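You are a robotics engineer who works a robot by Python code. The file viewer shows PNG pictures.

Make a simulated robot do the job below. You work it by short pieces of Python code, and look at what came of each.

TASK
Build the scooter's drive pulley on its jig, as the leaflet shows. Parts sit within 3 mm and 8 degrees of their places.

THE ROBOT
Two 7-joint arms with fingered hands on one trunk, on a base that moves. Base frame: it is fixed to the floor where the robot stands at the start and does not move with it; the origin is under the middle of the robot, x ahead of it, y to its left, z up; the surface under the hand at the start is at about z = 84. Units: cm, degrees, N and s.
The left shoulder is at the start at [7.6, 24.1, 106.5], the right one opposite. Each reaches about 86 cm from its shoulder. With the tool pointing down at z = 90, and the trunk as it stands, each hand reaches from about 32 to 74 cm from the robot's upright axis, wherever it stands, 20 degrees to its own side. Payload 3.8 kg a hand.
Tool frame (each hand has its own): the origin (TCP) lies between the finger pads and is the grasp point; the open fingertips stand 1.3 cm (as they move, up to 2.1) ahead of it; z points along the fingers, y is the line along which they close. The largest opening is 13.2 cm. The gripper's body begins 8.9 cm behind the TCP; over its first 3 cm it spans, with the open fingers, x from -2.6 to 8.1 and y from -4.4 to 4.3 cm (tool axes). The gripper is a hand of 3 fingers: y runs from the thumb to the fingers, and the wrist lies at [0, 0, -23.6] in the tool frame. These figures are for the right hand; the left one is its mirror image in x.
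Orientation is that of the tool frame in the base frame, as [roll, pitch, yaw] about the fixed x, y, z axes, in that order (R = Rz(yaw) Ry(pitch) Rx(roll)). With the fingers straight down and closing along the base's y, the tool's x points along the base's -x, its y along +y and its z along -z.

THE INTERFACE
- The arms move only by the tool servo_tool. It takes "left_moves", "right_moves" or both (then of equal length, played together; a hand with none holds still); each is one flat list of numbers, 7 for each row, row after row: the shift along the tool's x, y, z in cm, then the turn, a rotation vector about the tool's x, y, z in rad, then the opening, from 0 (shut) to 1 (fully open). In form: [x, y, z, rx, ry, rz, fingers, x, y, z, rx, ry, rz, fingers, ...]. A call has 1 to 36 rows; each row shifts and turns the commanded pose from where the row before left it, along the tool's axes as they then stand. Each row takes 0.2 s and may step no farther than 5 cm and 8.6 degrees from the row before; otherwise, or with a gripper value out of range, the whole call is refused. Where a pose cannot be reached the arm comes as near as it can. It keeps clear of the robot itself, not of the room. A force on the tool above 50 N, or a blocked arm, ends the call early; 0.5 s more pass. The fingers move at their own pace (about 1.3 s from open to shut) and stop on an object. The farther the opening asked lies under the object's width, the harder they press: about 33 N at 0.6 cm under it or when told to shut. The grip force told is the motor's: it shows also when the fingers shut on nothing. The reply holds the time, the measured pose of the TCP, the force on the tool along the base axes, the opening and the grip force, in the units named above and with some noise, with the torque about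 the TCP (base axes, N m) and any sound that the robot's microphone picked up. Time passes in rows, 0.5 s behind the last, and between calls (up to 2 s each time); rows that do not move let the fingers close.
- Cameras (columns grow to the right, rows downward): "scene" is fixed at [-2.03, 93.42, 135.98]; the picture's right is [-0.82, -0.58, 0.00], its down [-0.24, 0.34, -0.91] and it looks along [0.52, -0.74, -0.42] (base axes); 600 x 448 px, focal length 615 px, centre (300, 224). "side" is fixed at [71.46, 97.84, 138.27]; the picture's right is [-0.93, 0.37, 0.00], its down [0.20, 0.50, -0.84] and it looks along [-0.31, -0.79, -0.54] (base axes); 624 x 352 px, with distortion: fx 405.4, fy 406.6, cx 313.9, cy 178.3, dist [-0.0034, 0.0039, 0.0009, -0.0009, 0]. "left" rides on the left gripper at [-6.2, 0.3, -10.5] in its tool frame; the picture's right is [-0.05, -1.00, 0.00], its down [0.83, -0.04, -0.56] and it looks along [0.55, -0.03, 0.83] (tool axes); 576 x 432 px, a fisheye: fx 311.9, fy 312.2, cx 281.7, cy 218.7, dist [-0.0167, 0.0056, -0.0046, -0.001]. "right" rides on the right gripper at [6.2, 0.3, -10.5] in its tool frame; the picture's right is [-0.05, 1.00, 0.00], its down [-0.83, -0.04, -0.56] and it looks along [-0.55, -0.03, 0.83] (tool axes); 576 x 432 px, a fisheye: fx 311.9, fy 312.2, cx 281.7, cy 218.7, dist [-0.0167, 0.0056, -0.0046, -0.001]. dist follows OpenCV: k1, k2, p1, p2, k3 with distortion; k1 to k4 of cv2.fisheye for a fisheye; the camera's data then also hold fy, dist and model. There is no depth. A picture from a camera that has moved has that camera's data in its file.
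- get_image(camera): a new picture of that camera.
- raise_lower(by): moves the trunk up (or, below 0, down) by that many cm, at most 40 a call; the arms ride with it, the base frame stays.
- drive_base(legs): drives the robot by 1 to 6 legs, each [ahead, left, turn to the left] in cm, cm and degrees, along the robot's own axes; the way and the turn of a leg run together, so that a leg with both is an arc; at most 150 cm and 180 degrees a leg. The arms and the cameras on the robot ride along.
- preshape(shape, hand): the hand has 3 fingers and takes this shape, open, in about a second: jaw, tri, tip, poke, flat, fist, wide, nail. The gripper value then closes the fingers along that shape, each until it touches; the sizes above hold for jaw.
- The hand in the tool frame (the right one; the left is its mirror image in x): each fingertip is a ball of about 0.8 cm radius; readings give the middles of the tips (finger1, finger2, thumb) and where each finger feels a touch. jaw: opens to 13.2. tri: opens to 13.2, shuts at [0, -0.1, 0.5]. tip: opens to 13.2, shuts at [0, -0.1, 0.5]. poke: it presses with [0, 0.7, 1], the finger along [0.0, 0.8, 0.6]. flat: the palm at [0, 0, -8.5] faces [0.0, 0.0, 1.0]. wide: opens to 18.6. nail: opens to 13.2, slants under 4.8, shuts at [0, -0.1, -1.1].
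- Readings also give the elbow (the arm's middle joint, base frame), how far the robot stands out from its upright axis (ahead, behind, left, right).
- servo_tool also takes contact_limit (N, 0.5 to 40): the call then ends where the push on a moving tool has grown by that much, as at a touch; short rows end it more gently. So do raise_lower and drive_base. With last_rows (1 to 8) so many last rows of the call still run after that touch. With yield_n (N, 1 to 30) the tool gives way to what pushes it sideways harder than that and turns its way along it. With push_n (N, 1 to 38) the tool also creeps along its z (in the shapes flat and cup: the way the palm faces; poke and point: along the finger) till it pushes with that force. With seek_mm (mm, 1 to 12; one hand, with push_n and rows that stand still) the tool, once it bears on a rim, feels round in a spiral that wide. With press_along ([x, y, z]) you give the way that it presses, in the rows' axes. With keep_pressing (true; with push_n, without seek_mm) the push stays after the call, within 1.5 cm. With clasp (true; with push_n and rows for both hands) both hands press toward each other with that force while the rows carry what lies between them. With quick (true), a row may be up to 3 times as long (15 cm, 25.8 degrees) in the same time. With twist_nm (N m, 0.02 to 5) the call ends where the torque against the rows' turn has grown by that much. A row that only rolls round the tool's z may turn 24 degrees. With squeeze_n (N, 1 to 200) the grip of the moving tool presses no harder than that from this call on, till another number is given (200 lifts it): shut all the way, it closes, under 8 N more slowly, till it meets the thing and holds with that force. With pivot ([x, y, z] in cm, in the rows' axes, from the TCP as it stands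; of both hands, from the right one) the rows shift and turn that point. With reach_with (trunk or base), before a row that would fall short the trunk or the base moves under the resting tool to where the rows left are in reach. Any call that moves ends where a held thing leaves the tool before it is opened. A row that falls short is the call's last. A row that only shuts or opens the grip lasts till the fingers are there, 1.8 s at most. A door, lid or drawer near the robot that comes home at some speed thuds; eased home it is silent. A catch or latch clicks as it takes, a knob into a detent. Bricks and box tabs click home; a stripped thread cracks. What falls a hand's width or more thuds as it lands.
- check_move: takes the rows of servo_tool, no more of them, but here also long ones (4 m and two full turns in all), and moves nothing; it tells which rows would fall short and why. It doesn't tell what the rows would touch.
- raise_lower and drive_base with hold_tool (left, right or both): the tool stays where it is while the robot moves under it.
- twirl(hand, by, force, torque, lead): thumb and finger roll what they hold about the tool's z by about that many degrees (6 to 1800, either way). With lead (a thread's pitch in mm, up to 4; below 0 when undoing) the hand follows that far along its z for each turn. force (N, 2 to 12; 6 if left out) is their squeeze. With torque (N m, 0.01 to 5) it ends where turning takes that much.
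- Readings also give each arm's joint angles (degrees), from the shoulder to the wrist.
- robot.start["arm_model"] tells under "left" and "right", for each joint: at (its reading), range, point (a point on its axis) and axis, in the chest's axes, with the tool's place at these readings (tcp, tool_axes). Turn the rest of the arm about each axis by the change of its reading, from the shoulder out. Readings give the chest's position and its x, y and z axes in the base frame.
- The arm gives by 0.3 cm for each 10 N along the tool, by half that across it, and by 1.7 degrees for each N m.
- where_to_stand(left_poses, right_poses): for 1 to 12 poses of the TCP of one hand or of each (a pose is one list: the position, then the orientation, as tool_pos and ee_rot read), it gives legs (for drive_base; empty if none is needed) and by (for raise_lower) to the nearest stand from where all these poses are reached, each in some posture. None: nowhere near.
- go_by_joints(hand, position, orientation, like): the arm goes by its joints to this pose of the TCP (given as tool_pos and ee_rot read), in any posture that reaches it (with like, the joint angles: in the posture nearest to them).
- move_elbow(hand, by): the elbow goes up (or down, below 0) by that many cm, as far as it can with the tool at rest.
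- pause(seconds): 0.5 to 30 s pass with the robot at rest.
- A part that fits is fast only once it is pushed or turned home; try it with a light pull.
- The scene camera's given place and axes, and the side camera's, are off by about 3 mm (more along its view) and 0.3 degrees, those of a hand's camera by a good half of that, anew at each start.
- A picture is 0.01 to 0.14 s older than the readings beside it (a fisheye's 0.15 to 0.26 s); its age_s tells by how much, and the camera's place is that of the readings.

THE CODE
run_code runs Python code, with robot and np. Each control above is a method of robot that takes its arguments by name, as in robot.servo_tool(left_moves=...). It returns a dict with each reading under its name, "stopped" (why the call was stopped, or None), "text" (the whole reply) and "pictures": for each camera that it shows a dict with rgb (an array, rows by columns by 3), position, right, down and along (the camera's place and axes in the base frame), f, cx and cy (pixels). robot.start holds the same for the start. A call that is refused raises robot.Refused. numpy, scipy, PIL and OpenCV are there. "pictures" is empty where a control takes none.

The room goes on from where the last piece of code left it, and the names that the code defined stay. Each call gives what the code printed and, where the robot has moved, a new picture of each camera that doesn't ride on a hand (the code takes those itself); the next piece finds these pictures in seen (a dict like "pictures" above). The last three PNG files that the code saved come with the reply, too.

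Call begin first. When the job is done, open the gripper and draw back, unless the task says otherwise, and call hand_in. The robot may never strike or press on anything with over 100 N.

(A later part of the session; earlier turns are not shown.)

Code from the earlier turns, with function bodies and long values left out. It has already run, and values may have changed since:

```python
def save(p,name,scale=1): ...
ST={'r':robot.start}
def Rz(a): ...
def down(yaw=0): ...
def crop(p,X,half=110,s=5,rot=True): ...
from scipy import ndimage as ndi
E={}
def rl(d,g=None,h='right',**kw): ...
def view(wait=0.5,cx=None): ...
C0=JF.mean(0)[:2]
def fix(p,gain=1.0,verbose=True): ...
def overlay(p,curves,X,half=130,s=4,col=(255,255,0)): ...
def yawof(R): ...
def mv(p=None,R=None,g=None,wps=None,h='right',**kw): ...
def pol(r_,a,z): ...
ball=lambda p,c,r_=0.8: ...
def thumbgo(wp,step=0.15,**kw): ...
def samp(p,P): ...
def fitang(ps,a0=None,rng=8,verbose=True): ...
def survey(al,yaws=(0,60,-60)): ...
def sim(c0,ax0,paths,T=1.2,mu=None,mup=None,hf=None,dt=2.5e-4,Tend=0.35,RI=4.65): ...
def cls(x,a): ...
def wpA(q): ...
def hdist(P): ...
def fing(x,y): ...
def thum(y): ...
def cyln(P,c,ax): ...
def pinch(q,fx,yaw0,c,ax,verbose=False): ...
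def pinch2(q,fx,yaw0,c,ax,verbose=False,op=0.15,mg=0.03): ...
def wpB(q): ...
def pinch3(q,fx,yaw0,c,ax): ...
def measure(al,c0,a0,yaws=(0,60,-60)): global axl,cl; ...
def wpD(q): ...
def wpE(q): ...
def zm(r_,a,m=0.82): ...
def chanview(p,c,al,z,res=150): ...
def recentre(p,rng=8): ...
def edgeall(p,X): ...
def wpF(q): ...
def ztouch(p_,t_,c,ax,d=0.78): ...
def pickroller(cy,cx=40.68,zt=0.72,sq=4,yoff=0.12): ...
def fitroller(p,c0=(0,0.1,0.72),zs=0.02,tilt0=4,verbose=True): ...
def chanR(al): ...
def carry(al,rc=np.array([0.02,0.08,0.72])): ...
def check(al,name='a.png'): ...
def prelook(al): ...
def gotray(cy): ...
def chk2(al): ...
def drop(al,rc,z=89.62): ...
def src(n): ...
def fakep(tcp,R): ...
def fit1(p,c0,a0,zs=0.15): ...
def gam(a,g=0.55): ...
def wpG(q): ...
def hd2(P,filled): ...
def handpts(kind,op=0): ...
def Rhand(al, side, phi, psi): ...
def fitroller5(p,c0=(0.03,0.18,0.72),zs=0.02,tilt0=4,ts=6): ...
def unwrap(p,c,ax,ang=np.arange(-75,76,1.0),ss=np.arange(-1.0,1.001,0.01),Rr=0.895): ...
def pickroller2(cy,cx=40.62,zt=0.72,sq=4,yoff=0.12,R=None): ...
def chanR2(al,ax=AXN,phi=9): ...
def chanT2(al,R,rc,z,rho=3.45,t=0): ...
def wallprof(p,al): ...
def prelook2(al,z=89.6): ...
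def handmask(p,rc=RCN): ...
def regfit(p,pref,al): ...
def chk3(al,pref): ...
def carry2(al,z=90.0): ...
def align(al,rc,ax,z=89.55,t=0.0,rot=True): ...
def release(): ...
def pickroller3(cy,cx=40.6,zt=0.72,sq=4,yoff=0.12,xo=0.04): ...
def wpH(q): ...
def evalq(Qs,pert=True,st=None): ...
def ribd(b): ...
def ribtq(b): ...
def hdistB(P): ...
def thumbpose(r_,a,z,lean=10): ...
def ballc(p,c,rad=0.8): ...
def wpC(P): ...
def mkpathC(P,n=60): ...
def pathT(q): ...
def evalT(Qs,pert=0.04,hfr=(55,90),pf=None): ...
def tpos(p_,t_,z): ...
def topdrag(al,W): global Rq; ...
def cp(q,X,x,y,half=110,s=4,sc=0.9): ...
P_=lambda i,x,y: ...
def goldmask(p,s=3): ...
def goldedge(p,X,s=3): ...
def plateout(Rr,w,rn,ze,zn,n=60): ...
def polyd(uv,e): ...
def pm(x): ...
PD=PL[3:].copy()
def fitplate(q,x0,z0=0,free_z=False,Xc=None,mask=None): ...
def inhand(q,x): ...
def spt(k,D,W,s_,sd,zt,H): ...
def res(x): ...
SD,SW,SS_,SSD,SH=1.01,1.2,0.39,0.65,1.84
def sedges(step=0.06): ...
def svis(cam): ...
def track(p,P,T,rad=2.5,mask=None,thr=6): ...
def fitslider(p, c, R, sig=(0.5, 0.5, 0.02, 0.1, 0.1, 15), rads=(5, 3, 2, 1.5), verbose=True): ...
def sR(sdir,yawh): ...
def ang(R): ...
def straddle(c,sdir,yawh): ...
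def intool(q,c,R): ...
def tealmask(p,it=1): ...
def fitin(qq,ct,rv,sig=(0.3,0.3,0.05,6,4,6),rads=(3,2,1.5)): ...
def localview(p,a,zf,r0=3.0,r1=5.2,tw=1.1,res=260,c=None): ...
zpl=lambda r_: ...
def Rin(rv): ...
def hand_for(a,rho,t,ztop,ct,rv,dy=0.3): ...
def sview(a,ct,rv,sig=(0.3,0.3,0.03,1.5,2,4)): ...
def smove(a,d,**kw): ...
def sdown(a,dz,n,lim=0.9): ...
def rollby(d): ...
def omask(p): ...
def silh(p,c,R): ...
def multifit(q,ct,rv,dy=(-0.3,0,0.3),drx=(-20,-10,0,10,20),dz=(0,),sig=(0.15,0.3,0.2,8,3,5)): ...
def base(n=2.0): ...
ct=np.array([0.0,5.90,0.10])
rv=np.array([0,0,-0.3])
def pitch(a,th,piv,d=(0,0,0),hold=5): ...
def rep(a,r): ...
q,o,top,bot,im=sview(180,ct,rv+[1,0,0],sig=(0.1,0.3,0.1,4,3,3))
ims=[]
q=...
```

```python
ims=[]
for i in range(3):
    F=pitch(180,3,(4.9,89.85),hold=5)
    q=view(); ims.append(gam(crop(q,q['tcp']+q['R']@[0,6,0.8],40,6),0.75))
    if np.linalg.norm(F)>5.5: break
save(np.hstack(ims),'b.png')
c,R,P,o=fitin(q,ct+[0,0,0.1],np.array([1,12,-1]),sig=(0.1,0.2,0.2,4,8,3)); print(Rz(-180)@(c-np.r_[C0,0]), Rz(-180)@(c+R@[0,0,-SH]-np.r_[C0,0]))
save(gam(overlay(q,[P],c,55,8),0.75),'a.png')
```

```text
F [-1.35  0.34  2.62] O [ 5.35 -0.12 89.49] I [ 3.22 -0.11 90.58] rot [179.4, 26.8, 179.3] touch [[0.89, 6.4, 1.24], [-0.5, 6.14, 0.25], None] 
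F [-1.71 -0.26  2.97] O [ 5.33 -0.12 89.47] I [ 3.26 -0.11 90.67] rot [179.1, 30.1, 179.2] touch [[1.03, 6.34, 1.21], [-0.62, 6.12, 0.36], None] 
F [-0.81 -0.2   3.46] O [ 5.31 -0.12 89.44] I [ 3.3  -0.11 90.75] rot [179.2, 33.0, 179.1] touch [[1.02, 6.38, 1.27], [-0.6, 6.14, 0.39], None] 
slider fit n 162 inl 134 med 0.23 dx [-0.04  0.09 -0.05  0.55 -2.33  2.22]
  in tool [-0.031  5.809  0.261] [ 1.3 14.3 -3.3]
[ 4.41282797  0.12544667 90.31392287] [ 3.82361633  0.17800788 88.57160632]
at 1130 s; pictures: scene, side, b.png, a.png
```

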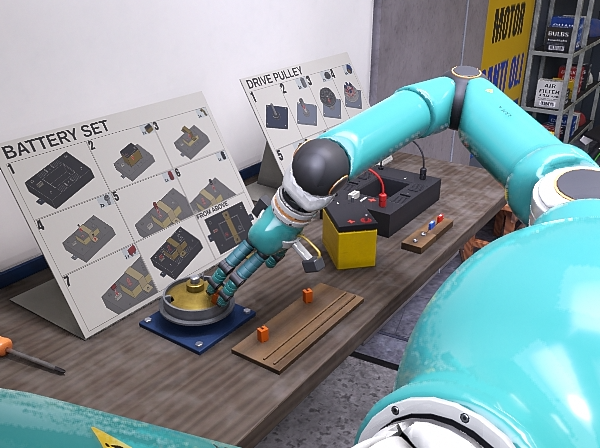

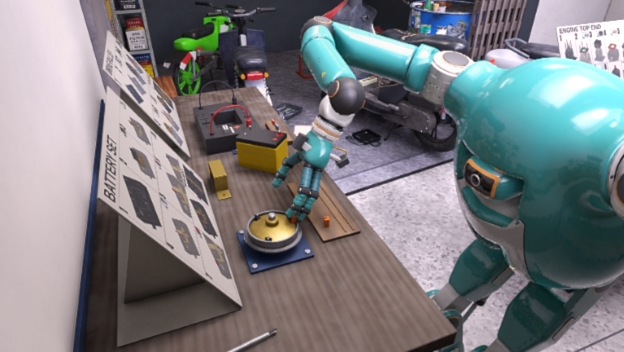

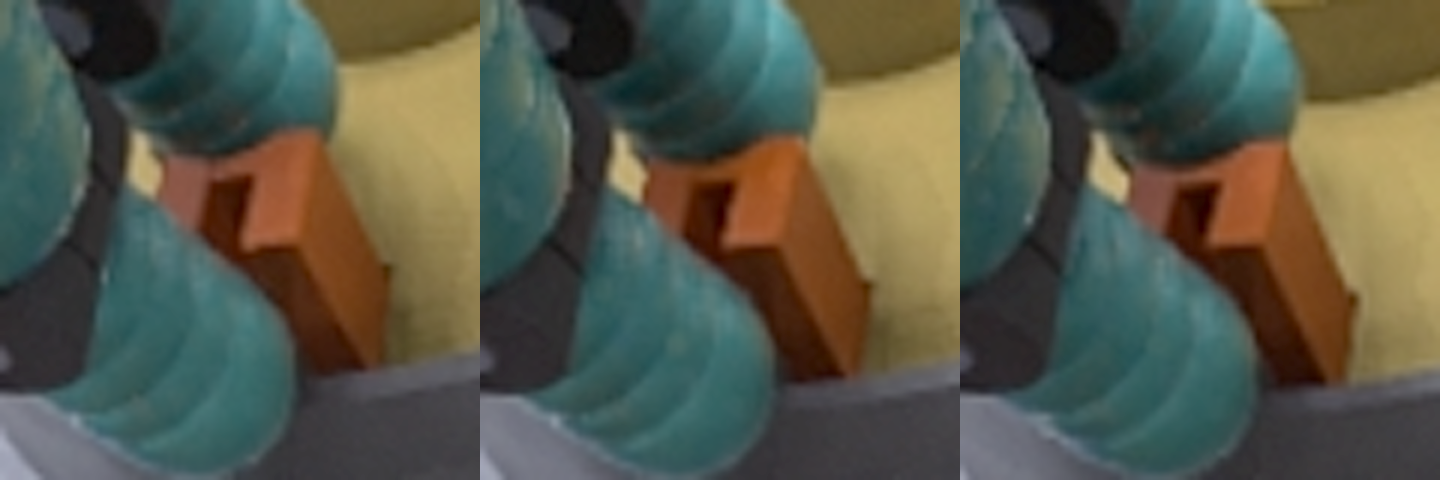

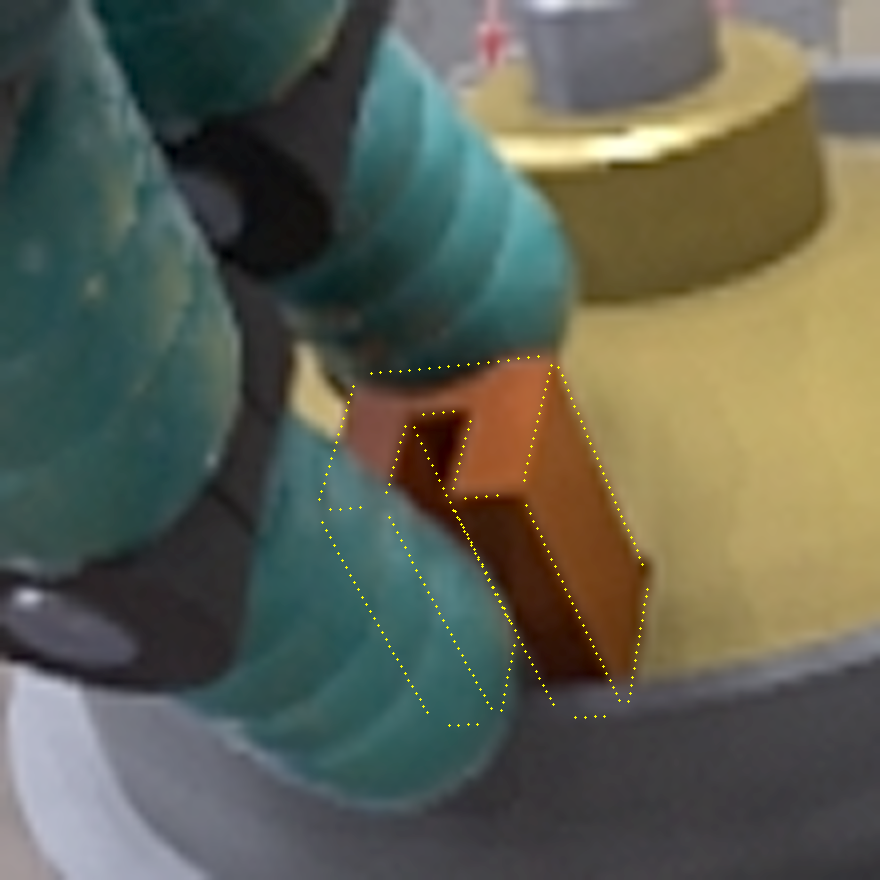

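```python
ims=[]
for i in range(3):
    F=pitch(180,3,(5.05,89.7),hold=5)
    q=view(); ims.append(gam(crop(q,q['tcp']+q['R']@[0,6,0.8],40,6),0.75))
    if np.linalg.norm(F)>5.5: break
save(np.hstack(ims),'b.png')
c,R,P,o=fitin(q,np.array([-0.03,5.8,0.4]),np.array([1,22,-3]),sig=(0.1,0.2,0.2,4,8,3)); print(Rz(-180)@(c-np.r_[C0,0]), Rz(-180)@(c+R@[0,0,-SH]-np.r_[C0,0]))
save(gam(overlay(q,[P],c,55,8),0.75),'a.png')
```

```text
F [-0.99 -0.02  3.73] O [ 5.3  -0.12 89.43] I [ 3.36 -0.11 90.84] rot [178.9, 35.8, 179.1] touch [[1.0, 6.4, 1.2], [-0.58, 6.03, 0.5], None] 
F [-0.67  0.06  3.67] O [ 5.29 -0.12 89.42] I [ 3.42 -0.11 90.93] rot [179.1, 38.9, 179.3] touch [[1.07, 6.44, 1.13], [-0.59, 5.98, 0.65], None] 
F [-0.18 -0.6   4.07] O [ 5.27 -0.12 89.41] I [ 3.49 -0.11 91.01] rot [179.0, 41.9, 179.1] touch [[1.07, 6.45, 1.21], [-0.58, 6.13, 0.69], None] 
slider fit n 166 inl 123 med 0.22 dx [ 0.    0.   -0.02  1.34 -2.6   1.09]
  in tool [-0.02   5.797  0.416] [ 2.2 24.6 -4.3]
[ 4.42153976  0.13723058 90.28346713] [ 3.86905706  0.22936541 88.53079088]
at 1136 s; pictures: scene, side, b.png, a.png
```

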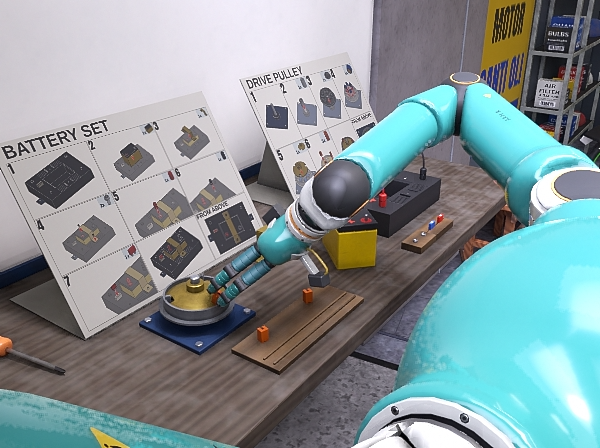

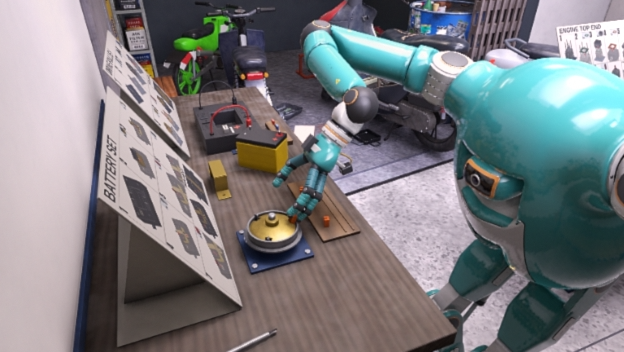

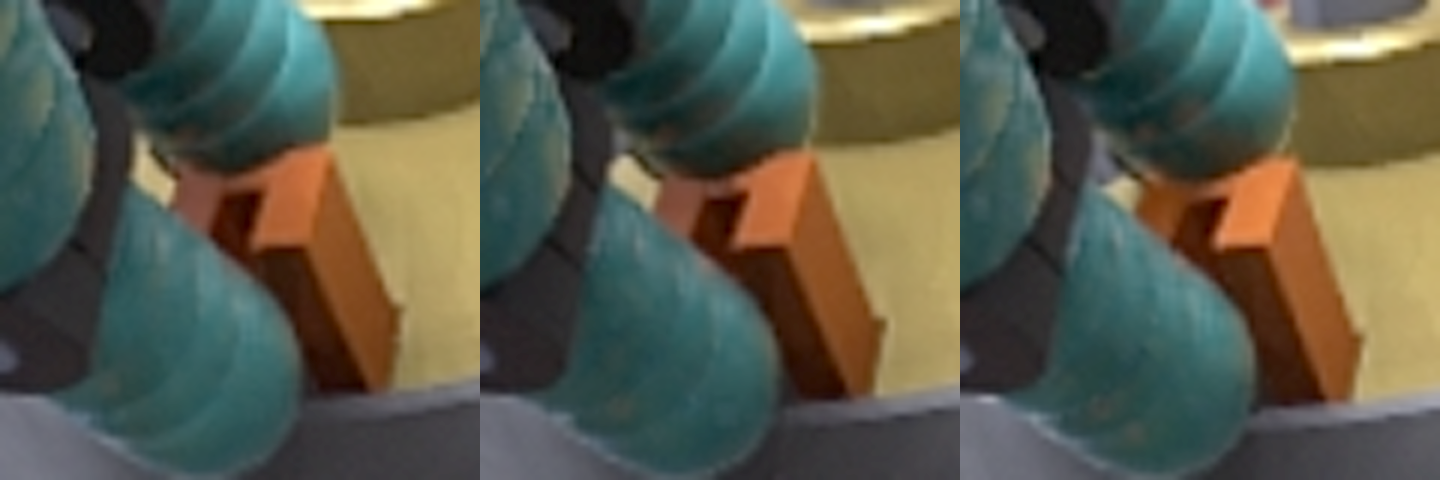

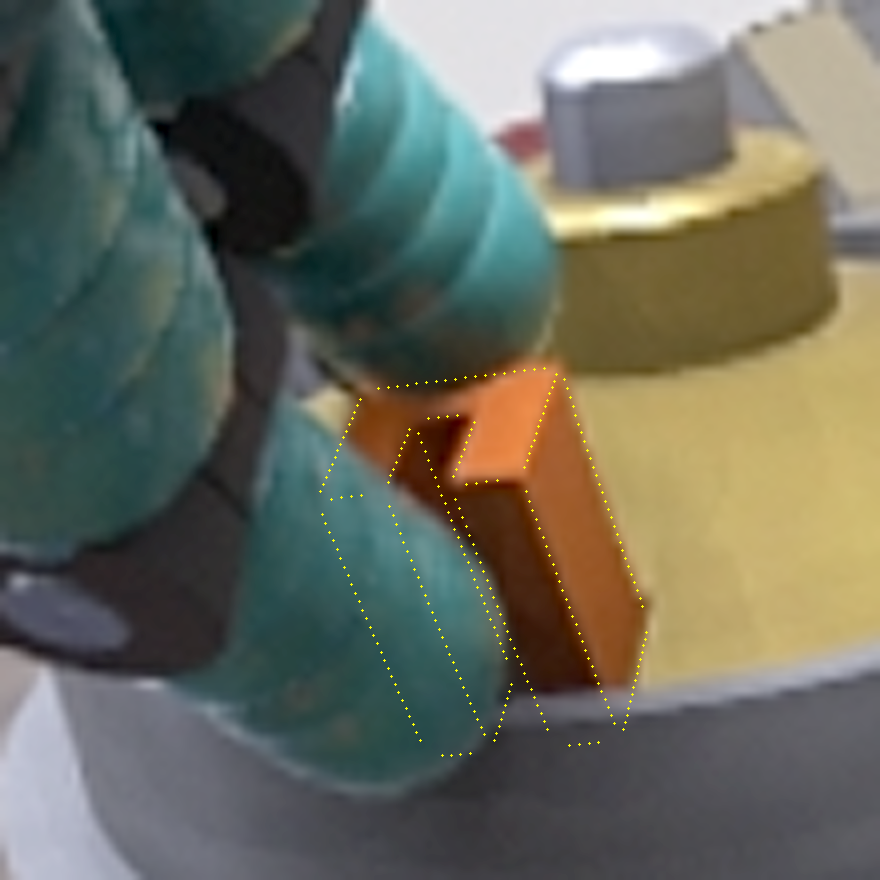

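```python
ims=[]
for i in range(3):
    F=pitch(180,0,(5.05,89.7),d=(0.0,0,0.15),hold=5)
    q=view(); ims.append(gam(crop(q,q['tcp']+q['R']@[0,6,0.8],40,6),0.75))
save(np.hstack(ims),'b.png')
```

```text
F [-0.31 -1.09  1.85] O [ 5.27 -0.12 89.56] I [ 3.49 -0.11 91.16] rot [179.3, 42.1, 179.4] touch [[0.96, 6.31, 1.23], [-0.56, 5.94, 0.82], None] 
F [0.84 0.03 0.38] O [ 5.27 -0.12 89.71] I [ 3.49 -0.11 91.31] rot [179.5, 41.9, 179.6] touch None 
F [ 0.09 -0.01  0.13] O [ 5.27 -0.12 89.86] I [ 3.49 -0.11 91.46] rot [179.5, 41.9, 179.6] touch None
at 1143 s; pictures: scene, side, b.png
```

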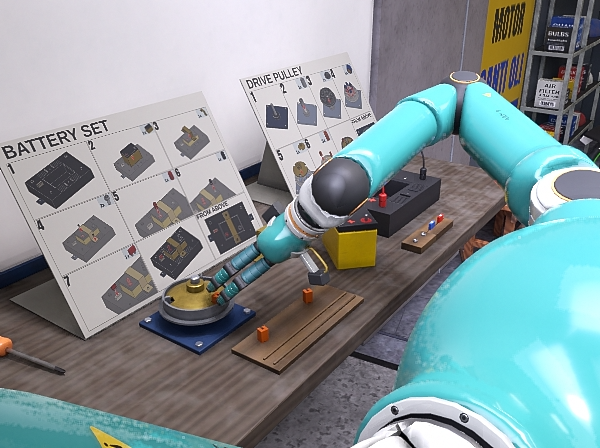

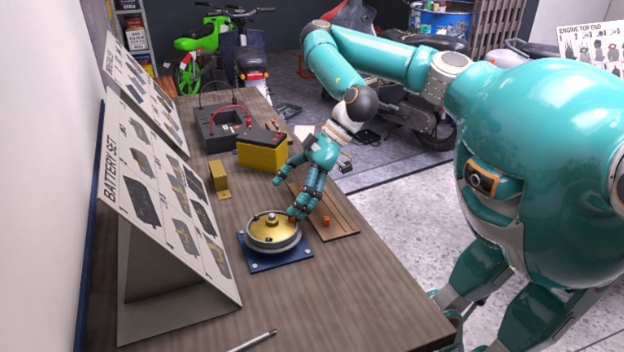

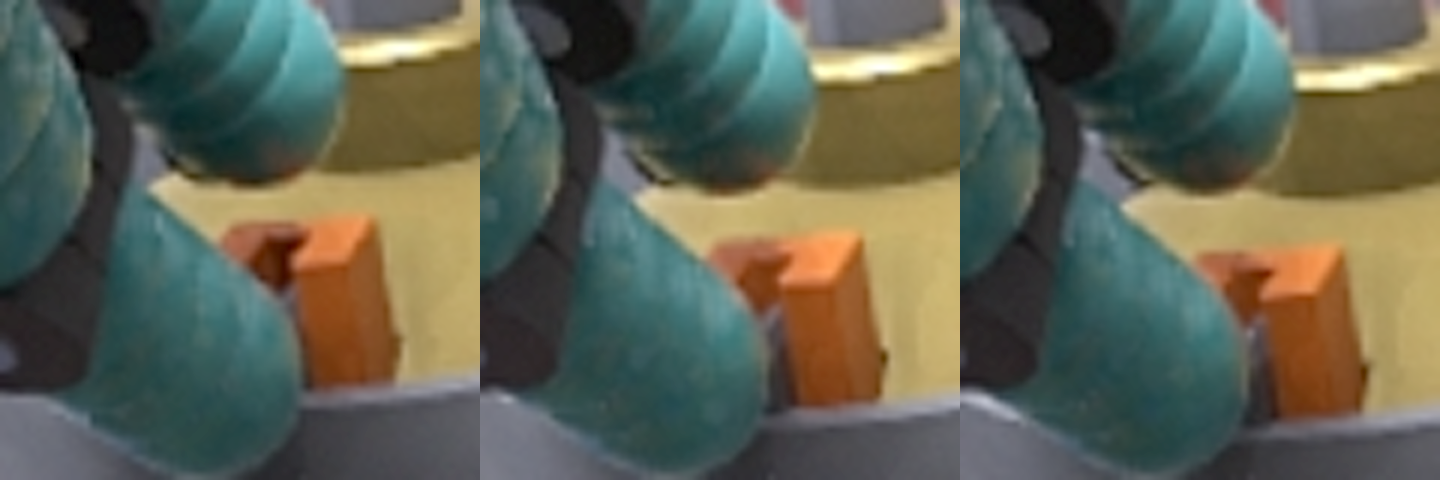

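```python
r=rl([-0.3,0,1.2],step=0.4,quiet=True)
r=rl([0,0,3],step=1.5,quiet=True)
r=mv(np.array([54.5,38.2,95.0]),down(0),step=1.5,rstep=5)
q=fix(view())
def seatfit(q,a,rho=4.0,z=89.8,sig=(0.2,0.2,0.2,3,3,4)):
    c,R,P=fitslider(q,np.r_[C0,0]+Rz(a)@[rho,0.05,z],Rz(a),sig=sig,rads=(4,3,2,1.5))
    top=Rz(-a)@(c-np.r_[C0,0]); bot=Rz(-a)@(c+R@[0,0,-SH]-np.r_[C0,0]); print(a,'top',top.round(2),'bottom',bot.round(2),'yaw %.1f'%((ang(R)-a+180)%360-180))
    return c,R,P
c,R,P=seatfit(q,180)
save(gam(overlay(q,[P,plateout(*PD)@Rz(0.5).T+np.r_[C0,4.3]],np.r_[C0,89],110,4),0.75),'a.png')
save(gam(crop(q,c,40,10),0.75),'b.png')
```

```text
est [54.49 38.21 94.98] read [54.43, 38.27, 94.89] [-179.9, -0.2, -179.7] F [-0.2, 0.3, -0.6] w 10.56 gf 0.1 stop None
bolts seen off by [[-0.1, -0.12], [0.12, 0.01], [0.08, 0.01]]
slider fit n 239 inl 180 med 0.29 dx [-0.04  0.11  0.33 -0.87 -5.76  2.45]
180 top [ 3.96  0.16 90.13] bottom [ 4.15  0.14 88.3 ] yaw 2.5
at 1147 s; pictures: scene, side, a.png, b.png
```

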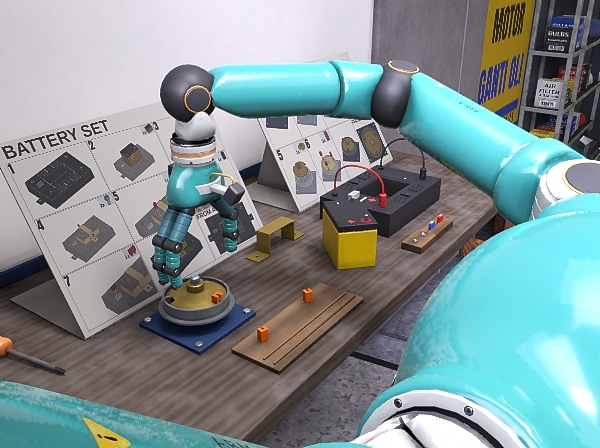

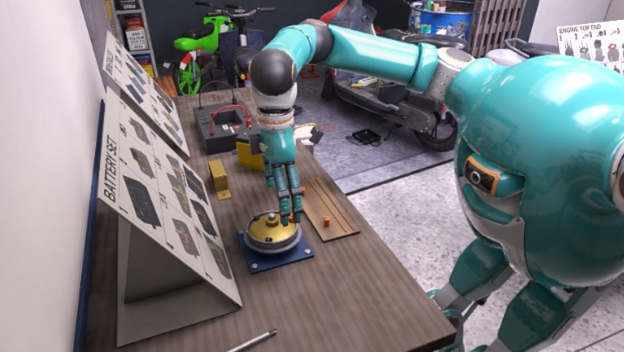

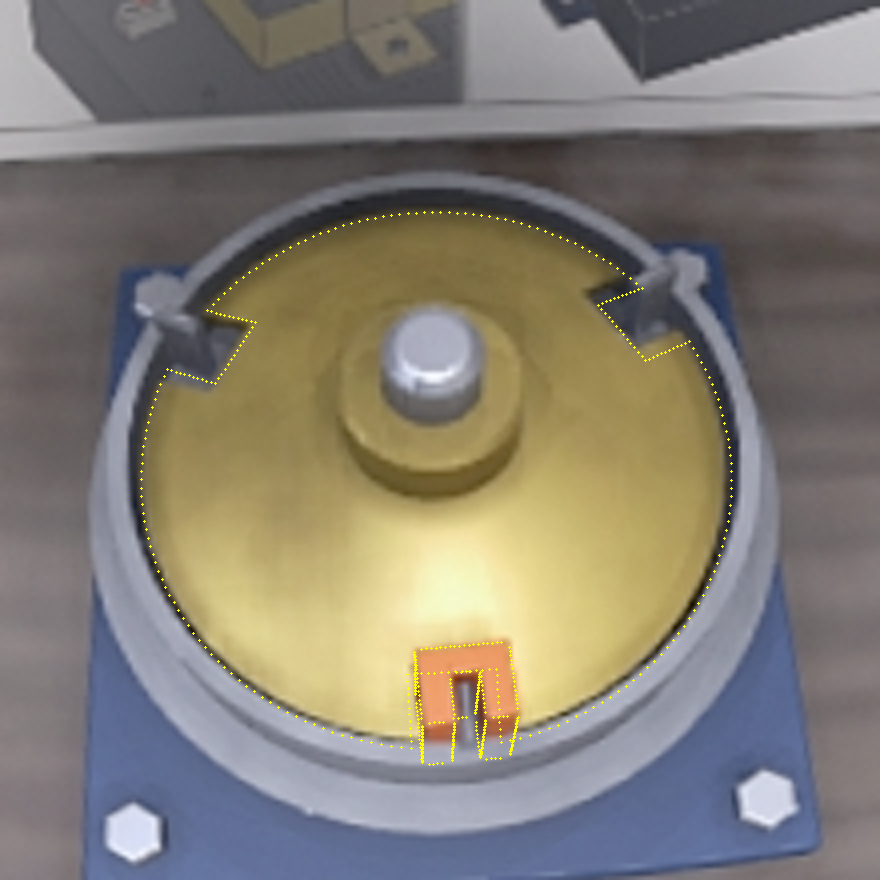

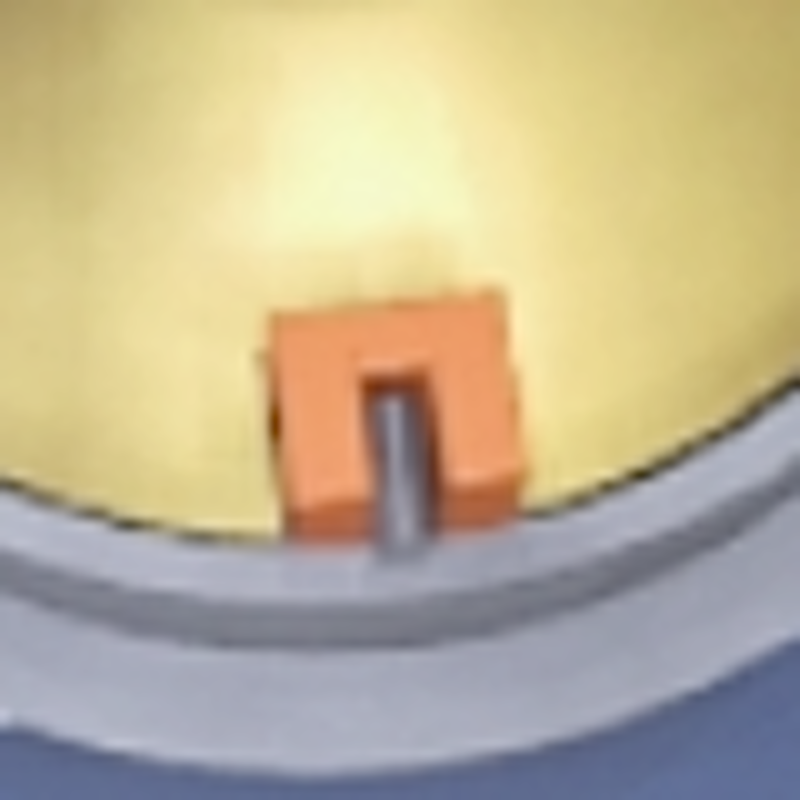

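```python
CT2=np.array([0.625,0.0,0.1]); RV2=np.array([0,0,155.4])
def pick_pose(c,sdir):
    R=Rz(sdir)@Rin(RV2).T; return np.array(c)-R@CT2,R
cA=np.array([44.40,37.31,86.72]); sA=-15.5
p,R=pick_pose(cA,sA); print(p,yawof(R))
r=mv(wps=[(np.r_[p[:2],95],R,0.16),(p+[0,0,2.2],None,None)],step=2.0)
q=view(); cA,Rs,P=fitslider(q,cA,Rz(sA)); sA=ang(Rs); print(cA,sA,ST['r']['right_fingertips'])
save(gam(overlay(q,[P],cA,70,6),0.75),'a.png')
```

```text
[44.87807588 36.90742273 86.82      ] -40.1
est [44.86 36.9  89.04] read [44.78, 36.87, 89.1] [179.9, 0.0, 139.7] F [0.9, 0.1, -0.4] w 1.73 gf 0.0 stop None
slider fit n 220 inl 173 med 0.28 dx [-0.    0.09  0.    0.    0.   -1.09]
[44.42213792 37.39620806 86.72351928] -16.586568909652982 [[1.2, 1.8, 0.7], [-1.15, 1.74, 0.43], [-0.03, -1.94, 0.43]]
at 1150 s; pictures: scene, side, a.png
```

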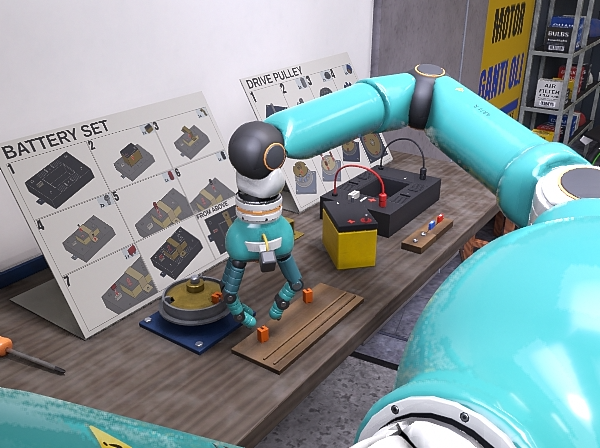

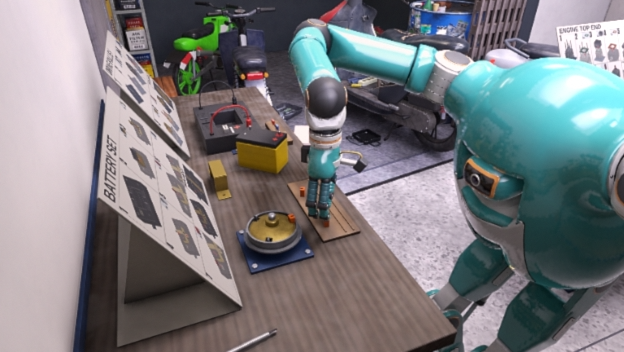

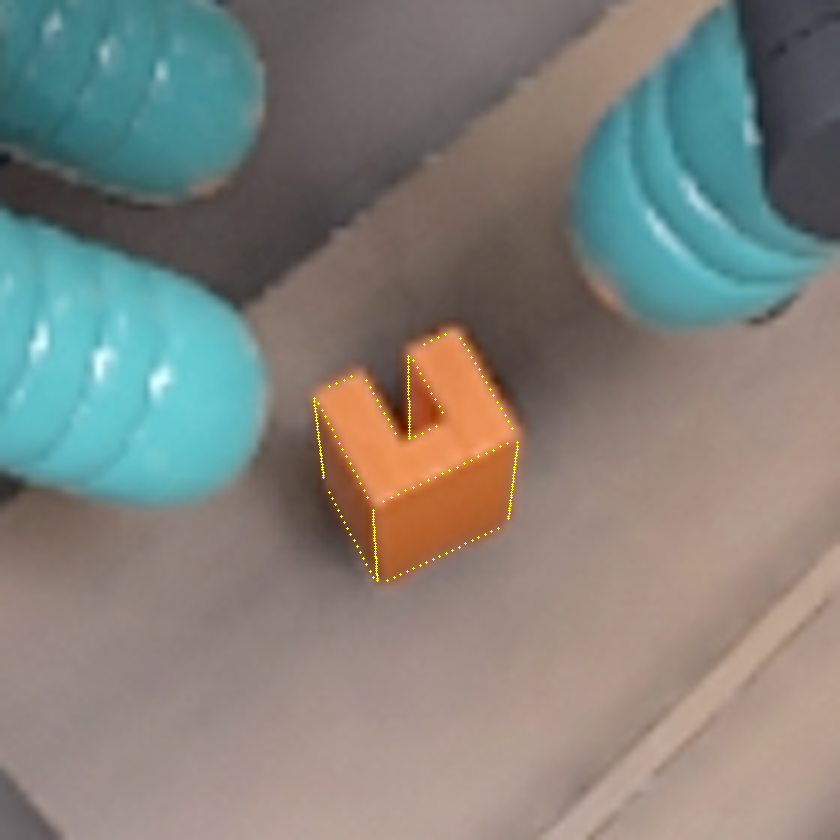

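```python
def pick_down(c,sdir):
    p,R=pick_pose(c,sdir)
    r=mv(wps=[(p+[0,0,1.6],R,None),(p,None,None)],step=0.4,contact_limit=3)
    for i in range(4):
        q=view(); c,Rs,P=fitslider(q,c,Rz(sdir)); d=R.T@(c-q['tcp'])-CT2; print('off',d.round(2),'yaw',round(ang(Rs)-sdir,1))
        if np.abs(d[:2]).max()<0.06: break
        rl((R@d)*[1,1,0],quiet=True,nofuse=True)
    return q,c,Rs,P
q,cA,Rs,P=pick_down(cA,sA)
print(ST['r']['right_fingertips'],ST['r'].get('right_touch'))
tips=[q['tcp']+q['R']@np.array(t) for t in ([1.2,1.78,0.5],[-1.2,1.78,0.5],[0,-1.92,0.42])]
save(gam(overlay(q,[P,np.array(tips)],cA,70,6),0.75),'a.png')
```

```text
est [44.89 36.96 86.83] read [44.86, 36.87, 86.86] [179.8, 0.0, 138.9] F [-0.5, 0.0, -0.3] w 2.09 gf 0.0 stop None
slider fit n 216 inl 167 med 0.27 dx [-0.01 -0.05  0.01  0.01  0.    0.68]
off [ 0.   -0.03  0.  ] yaw 0.7
[[1.2, 1.8, 0.7], [-1.15, 1.74, 0.43], [-0.03, -1.94, 0.43]] None
at 1152 s; pictures: scene, side, a.png
```

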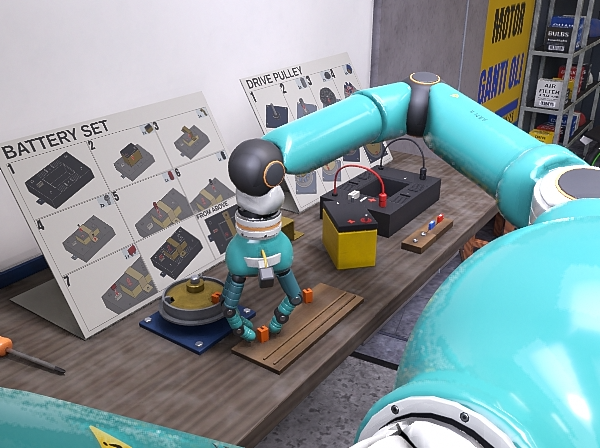

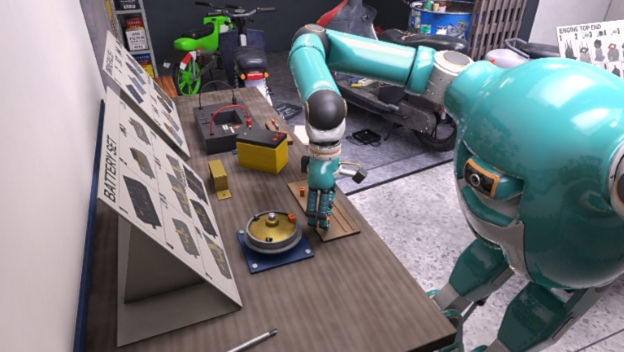

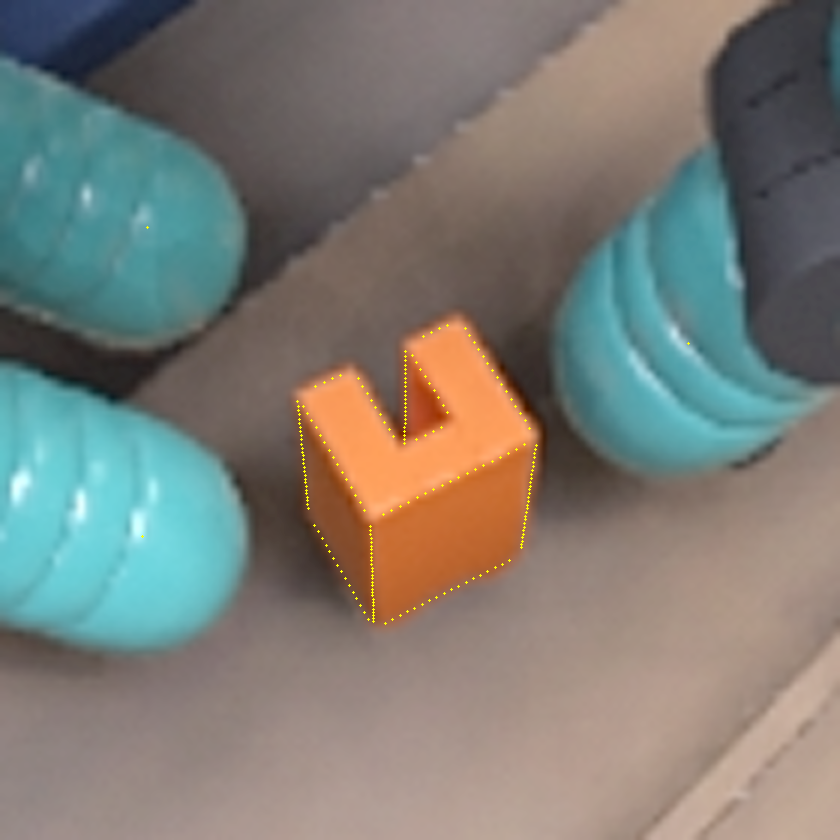

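```python
r=mv(g=0.0,hold=5,squeeze_n=4)
print(r['right_fingertips'],r.get('right_touch'))
q=view(); c,Rs,P,o=fitin(q,CT2,RV2,sig=(0.3,0.3,0.05,5,5,10))
save(gam(overlay(q,[P],c,70,6),0.75),'a.png')
```

```text
est [44.89 36.96 86.83] read [44.86, 36.85, 86.88] [179.8, 0.0, 138.9] F [0.01, 0.0, 0.17] w 0.44 gf 3.6 stop None
[[1.21, 1.22, 0.59], [-1.25, 0.59, 0.38], [-0.05, -1.25, 0.42]] [[0.85, 0.58, 0.56], None, [0.34, -0.5, 0.36]]
slider fit n 173 inl 145 med 0.27 dx [ 0.01  0.1   0.02 -2.53  0.44  4.57]
  in tool [0.66  0.092 0.076] [-1.000e-01 -3.500e+00  1.508e+02]
at 1154 s; pictures: scene, side, a.png
```

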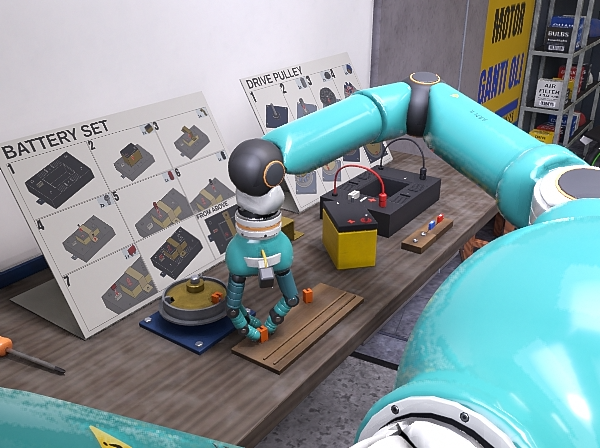

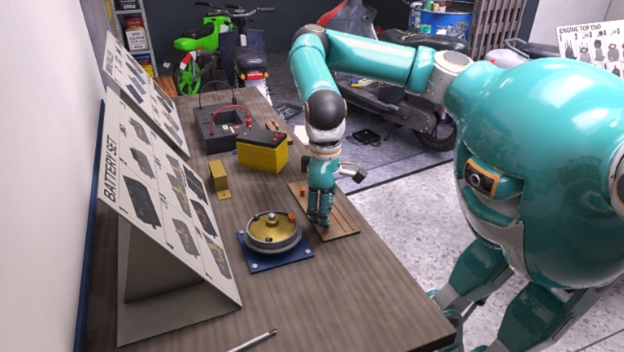

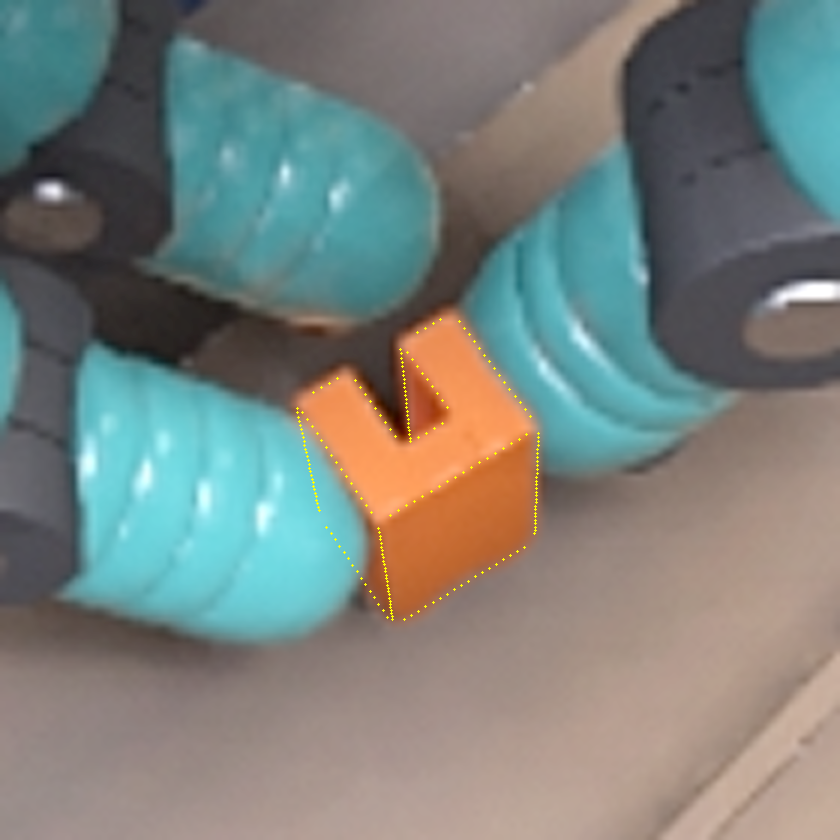

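```python
r=rl([0,0,0.4],step=0.2,hold=3)
ct,rv=o
q=view(); c,Rs,P,o=fitin(q,ct,rv,sig=(0.2,0.2,0.1,4,4,5)); ct,rv=o
q=view(5); c,Rs,P,o=fitin(q,ct,rv,sig=(0.2,0.2,0.1,4,4,5)); ct,rv=o
q=view(5); c,Rs,P,o=fitin(q,ct,rv,sig=(0.2,0.2,0.1,4,4,5)); ct,rv=o
print(Rs.round(3),ST['r']['right_fingertips'],ST['r'].get('right_touch'),ST['r']['right_finger_force'])
save(gam(overlay(q,[P],c,70,6),0.75),'a.png')
```

```text
est [44.9  36.95 87.21] read [44.94, 36.9, 87.12] [179.8, 0.0, 138.9] F [0.12, -0.38, -0.27] w 0.44 gf 4.0 stop None
slider fit n 170 inl 143 med 0.25 dx [-0.03  0.01  0.08 -0.17 -0.42  0.08]
  in tool [ 0.695  0.093 -0.004] [ -0.8  -3.6 150.7]
slider fit n 167 inl 154 med 0.21 dx [-0.03 -0.01  0.04  0.48 -0.36 -0.05]
  in tool [ 0.711  0.071 -0.04 ] [ -1.1  -2.8 150.8]
slider fit n 165 inl 154 med 0.2 dx [-0.01  0.    0.02 -0.11 -0.17  0.06]
  in tool [ 0.72   0.072 -0.062] [ -1.3  -2.9 150.7]
[[ 0.978  0.206  0.001]
 [-0.206  0.978  0.041]
 [ 0.007 -0.04   0.999]] [[1.19, 1.11, 0.5], [-1.25, 0.59, 0.38], [-0.05, -1.25, 0.42]] [[0.94, 0.6, 0.48], None, [0.29, -0.43, 0.37]] 4.1
at 1166 s; pictures: scene, side, a.png
```

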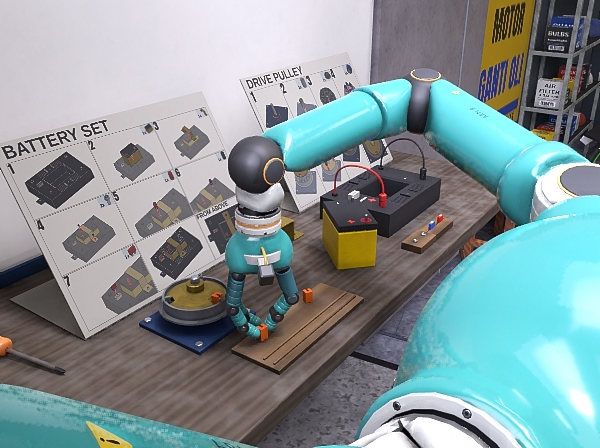

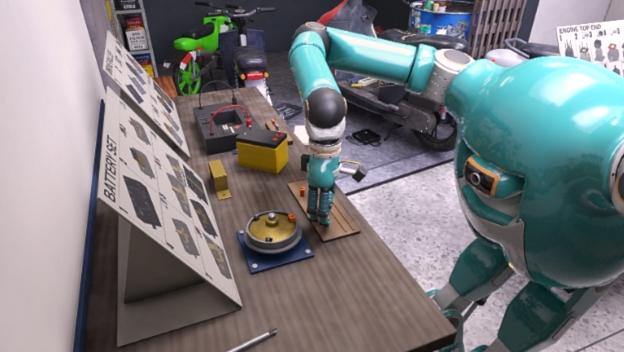

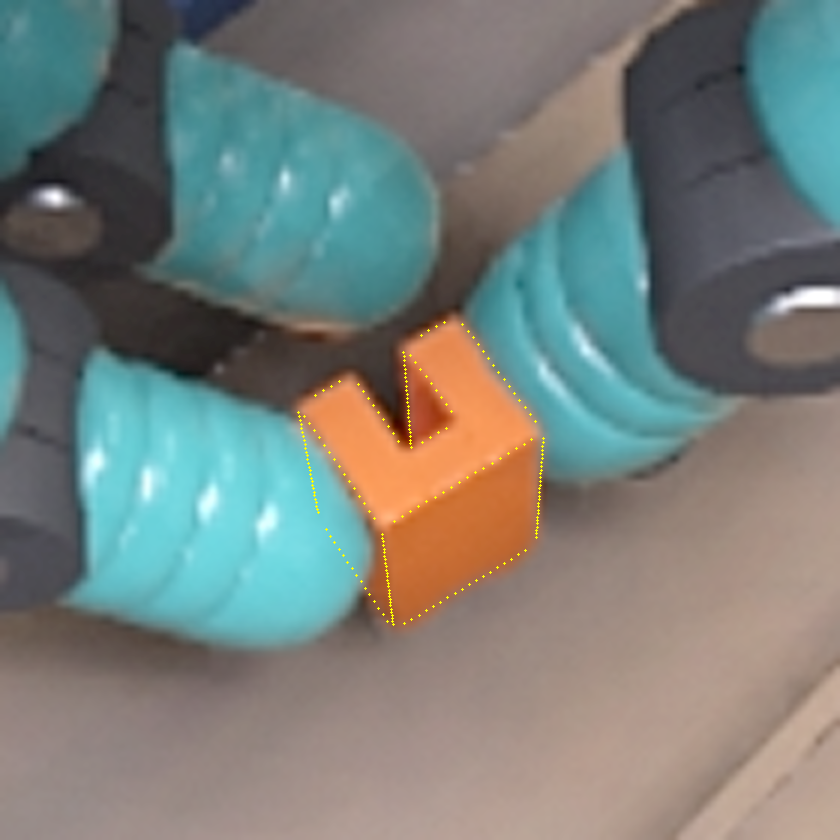

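```python
c,Rs,P,o=fitin(q,np.array([0.64,0.08,0.085]),rv,sig=(0.2,0.2,0.005,4,4,5)); ct,rv=o
a=61.5
p,R=hand_for(a,3.9,0.0,93.8,ct,rv,dy=0); print(p,yawof(R),np.degrees(np.arccos(-R[2,2])))
p0=E['right']['p']
r=mv(wps=[(np.r_[p0[:2],95.5],None,None),(np.r_[p[:2],95.5],R,None),(p,None,None)],step=1.5,rstep=5)
q=fix(view()); c,Rs,P,o=fitin(q,ct,rv,sig=(0.2,0.2,0.005,4,4,5))
save(gam(overlay(q,[P,plateout(*PD)@Rz(2).T+np.r_[C0,4.3]],np.r_[C0,89],130,4),0.75),'a.png')
save(np.ascontiguousarray(q['rgb'][::-1,::-1]),'b.png',1.6)
```

```text
slider fit n 172 inl 157 med 0.23 dx [-0.02 -0.    0.   -0.08  0.24 -0.19]
  in tool [0.651 0.069 0.085] [ -1.1  -3.1 150.9]
[58.57226115 41.94780925 93.867286  ] 32.38568231926363 2.388477551666161
est [58.58 41.94 93.87] read [58.6, 41.92, 93.87] [178.0, -1.2, -147.3] F [0.2, 0.3, -0.2] w 0.46 gf 4.4 stop None
bolts seen off by [[-0.07, 0.05], [-0.08, 0.1]]
slider fit n 177 inl 147 med 0.31 dx [ 0.    0.01  0.    0.31  1.09 -0.87]
  in tool [0.656 0.083 0.085] [  0.5  -3.  151.8]
at 1172 s; pictures: scene, side, a.png, b.png
```

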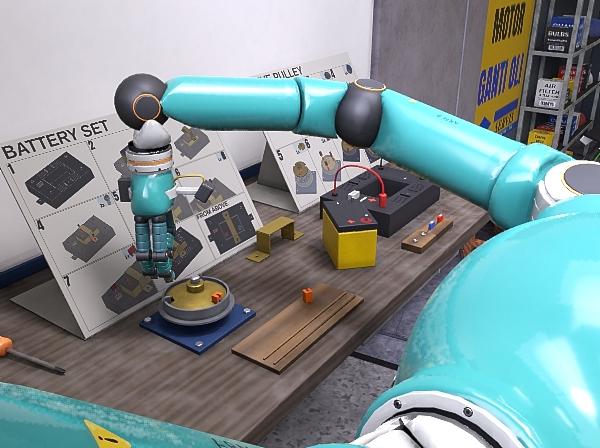

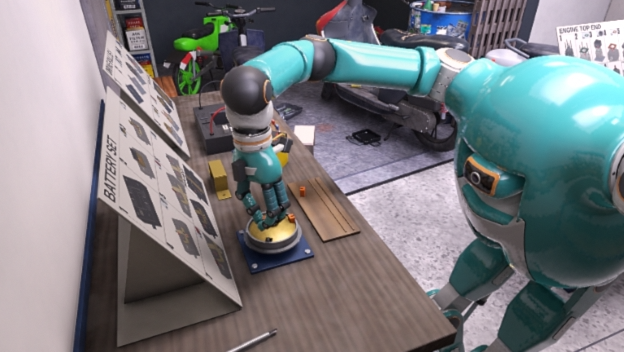

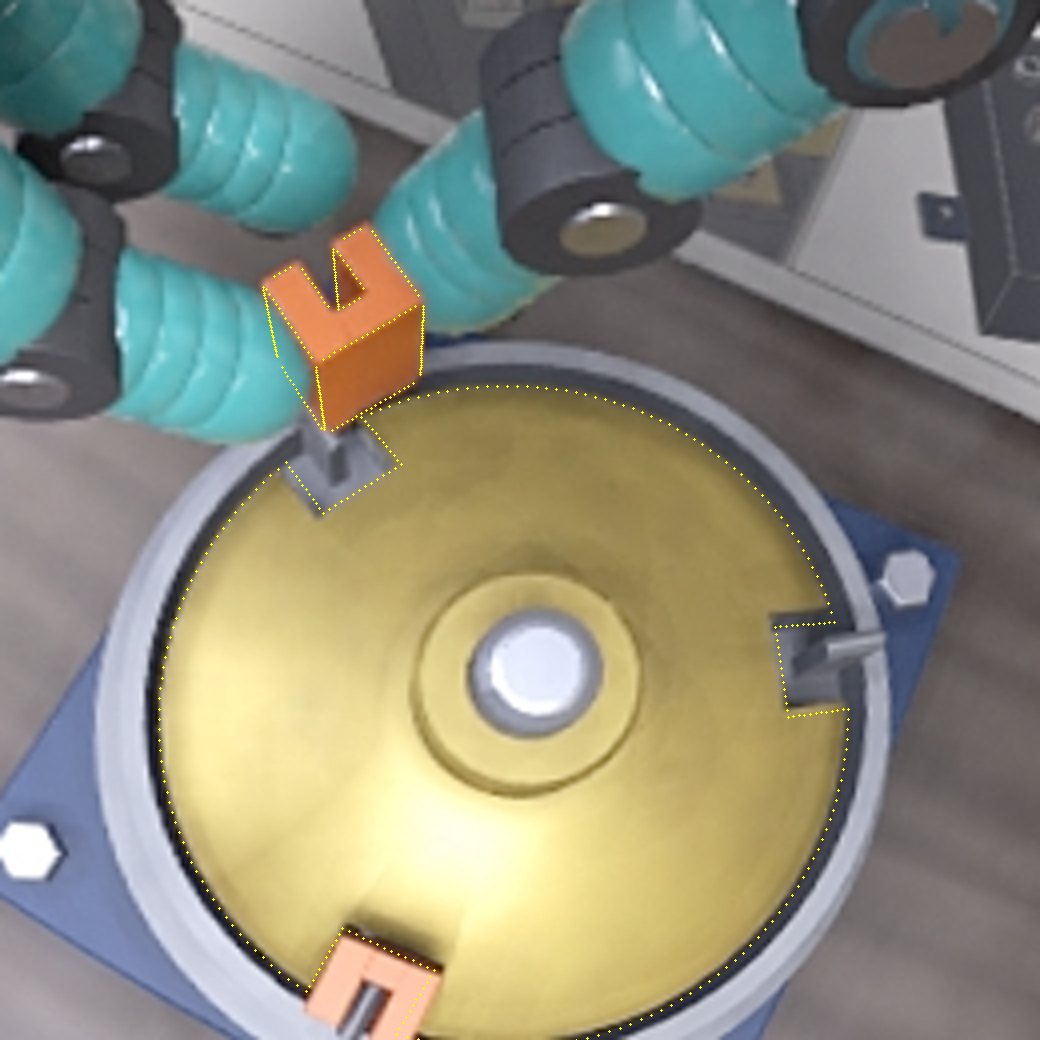

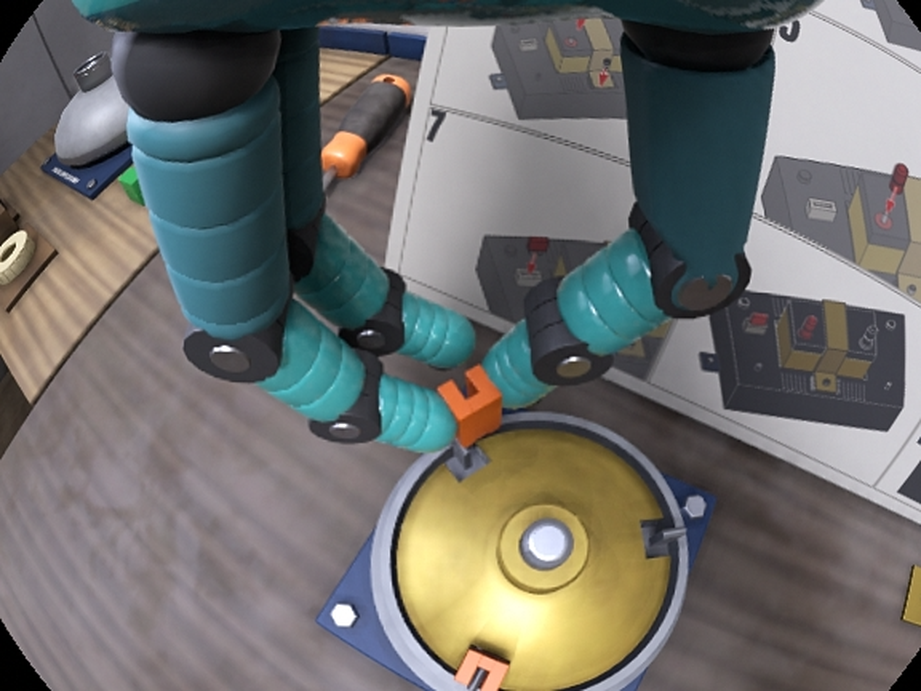

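```python
r=rl(Rz(60)@[0.8,0,0.8],quiet=True,step=1)
q=fix(view())
msk=ndi.binary_dilation(omask(q)|(tealmask(q)>0),iterations=4)
x,Pp=fitplate(q,[C0[0],C0[1],2.5],4.3,mask=msk)
ims=[]
for a_ in (62.5,302.5):
    ims+= [localview(q,a_,zpl,res=200),localview(q,a_,87.96,res=200),localview(q,a_,89.45,res=200)]
save(np.vstack([np.hstack(ims[:3]),np.hstack(ims[3:])]),'a.png')
save(gam(overlay(q,[Pp],np.r_[C0,89],130,4),0.75),'b.png')
```

```text
bolts seen off by [[0.01, -0.05], [0.03, -0.03]]
plate [56.13 38.26  3.92  4.3 ] inl 389 of 468
at 1173 s; pictures: scene, side, a.png, b.png
```

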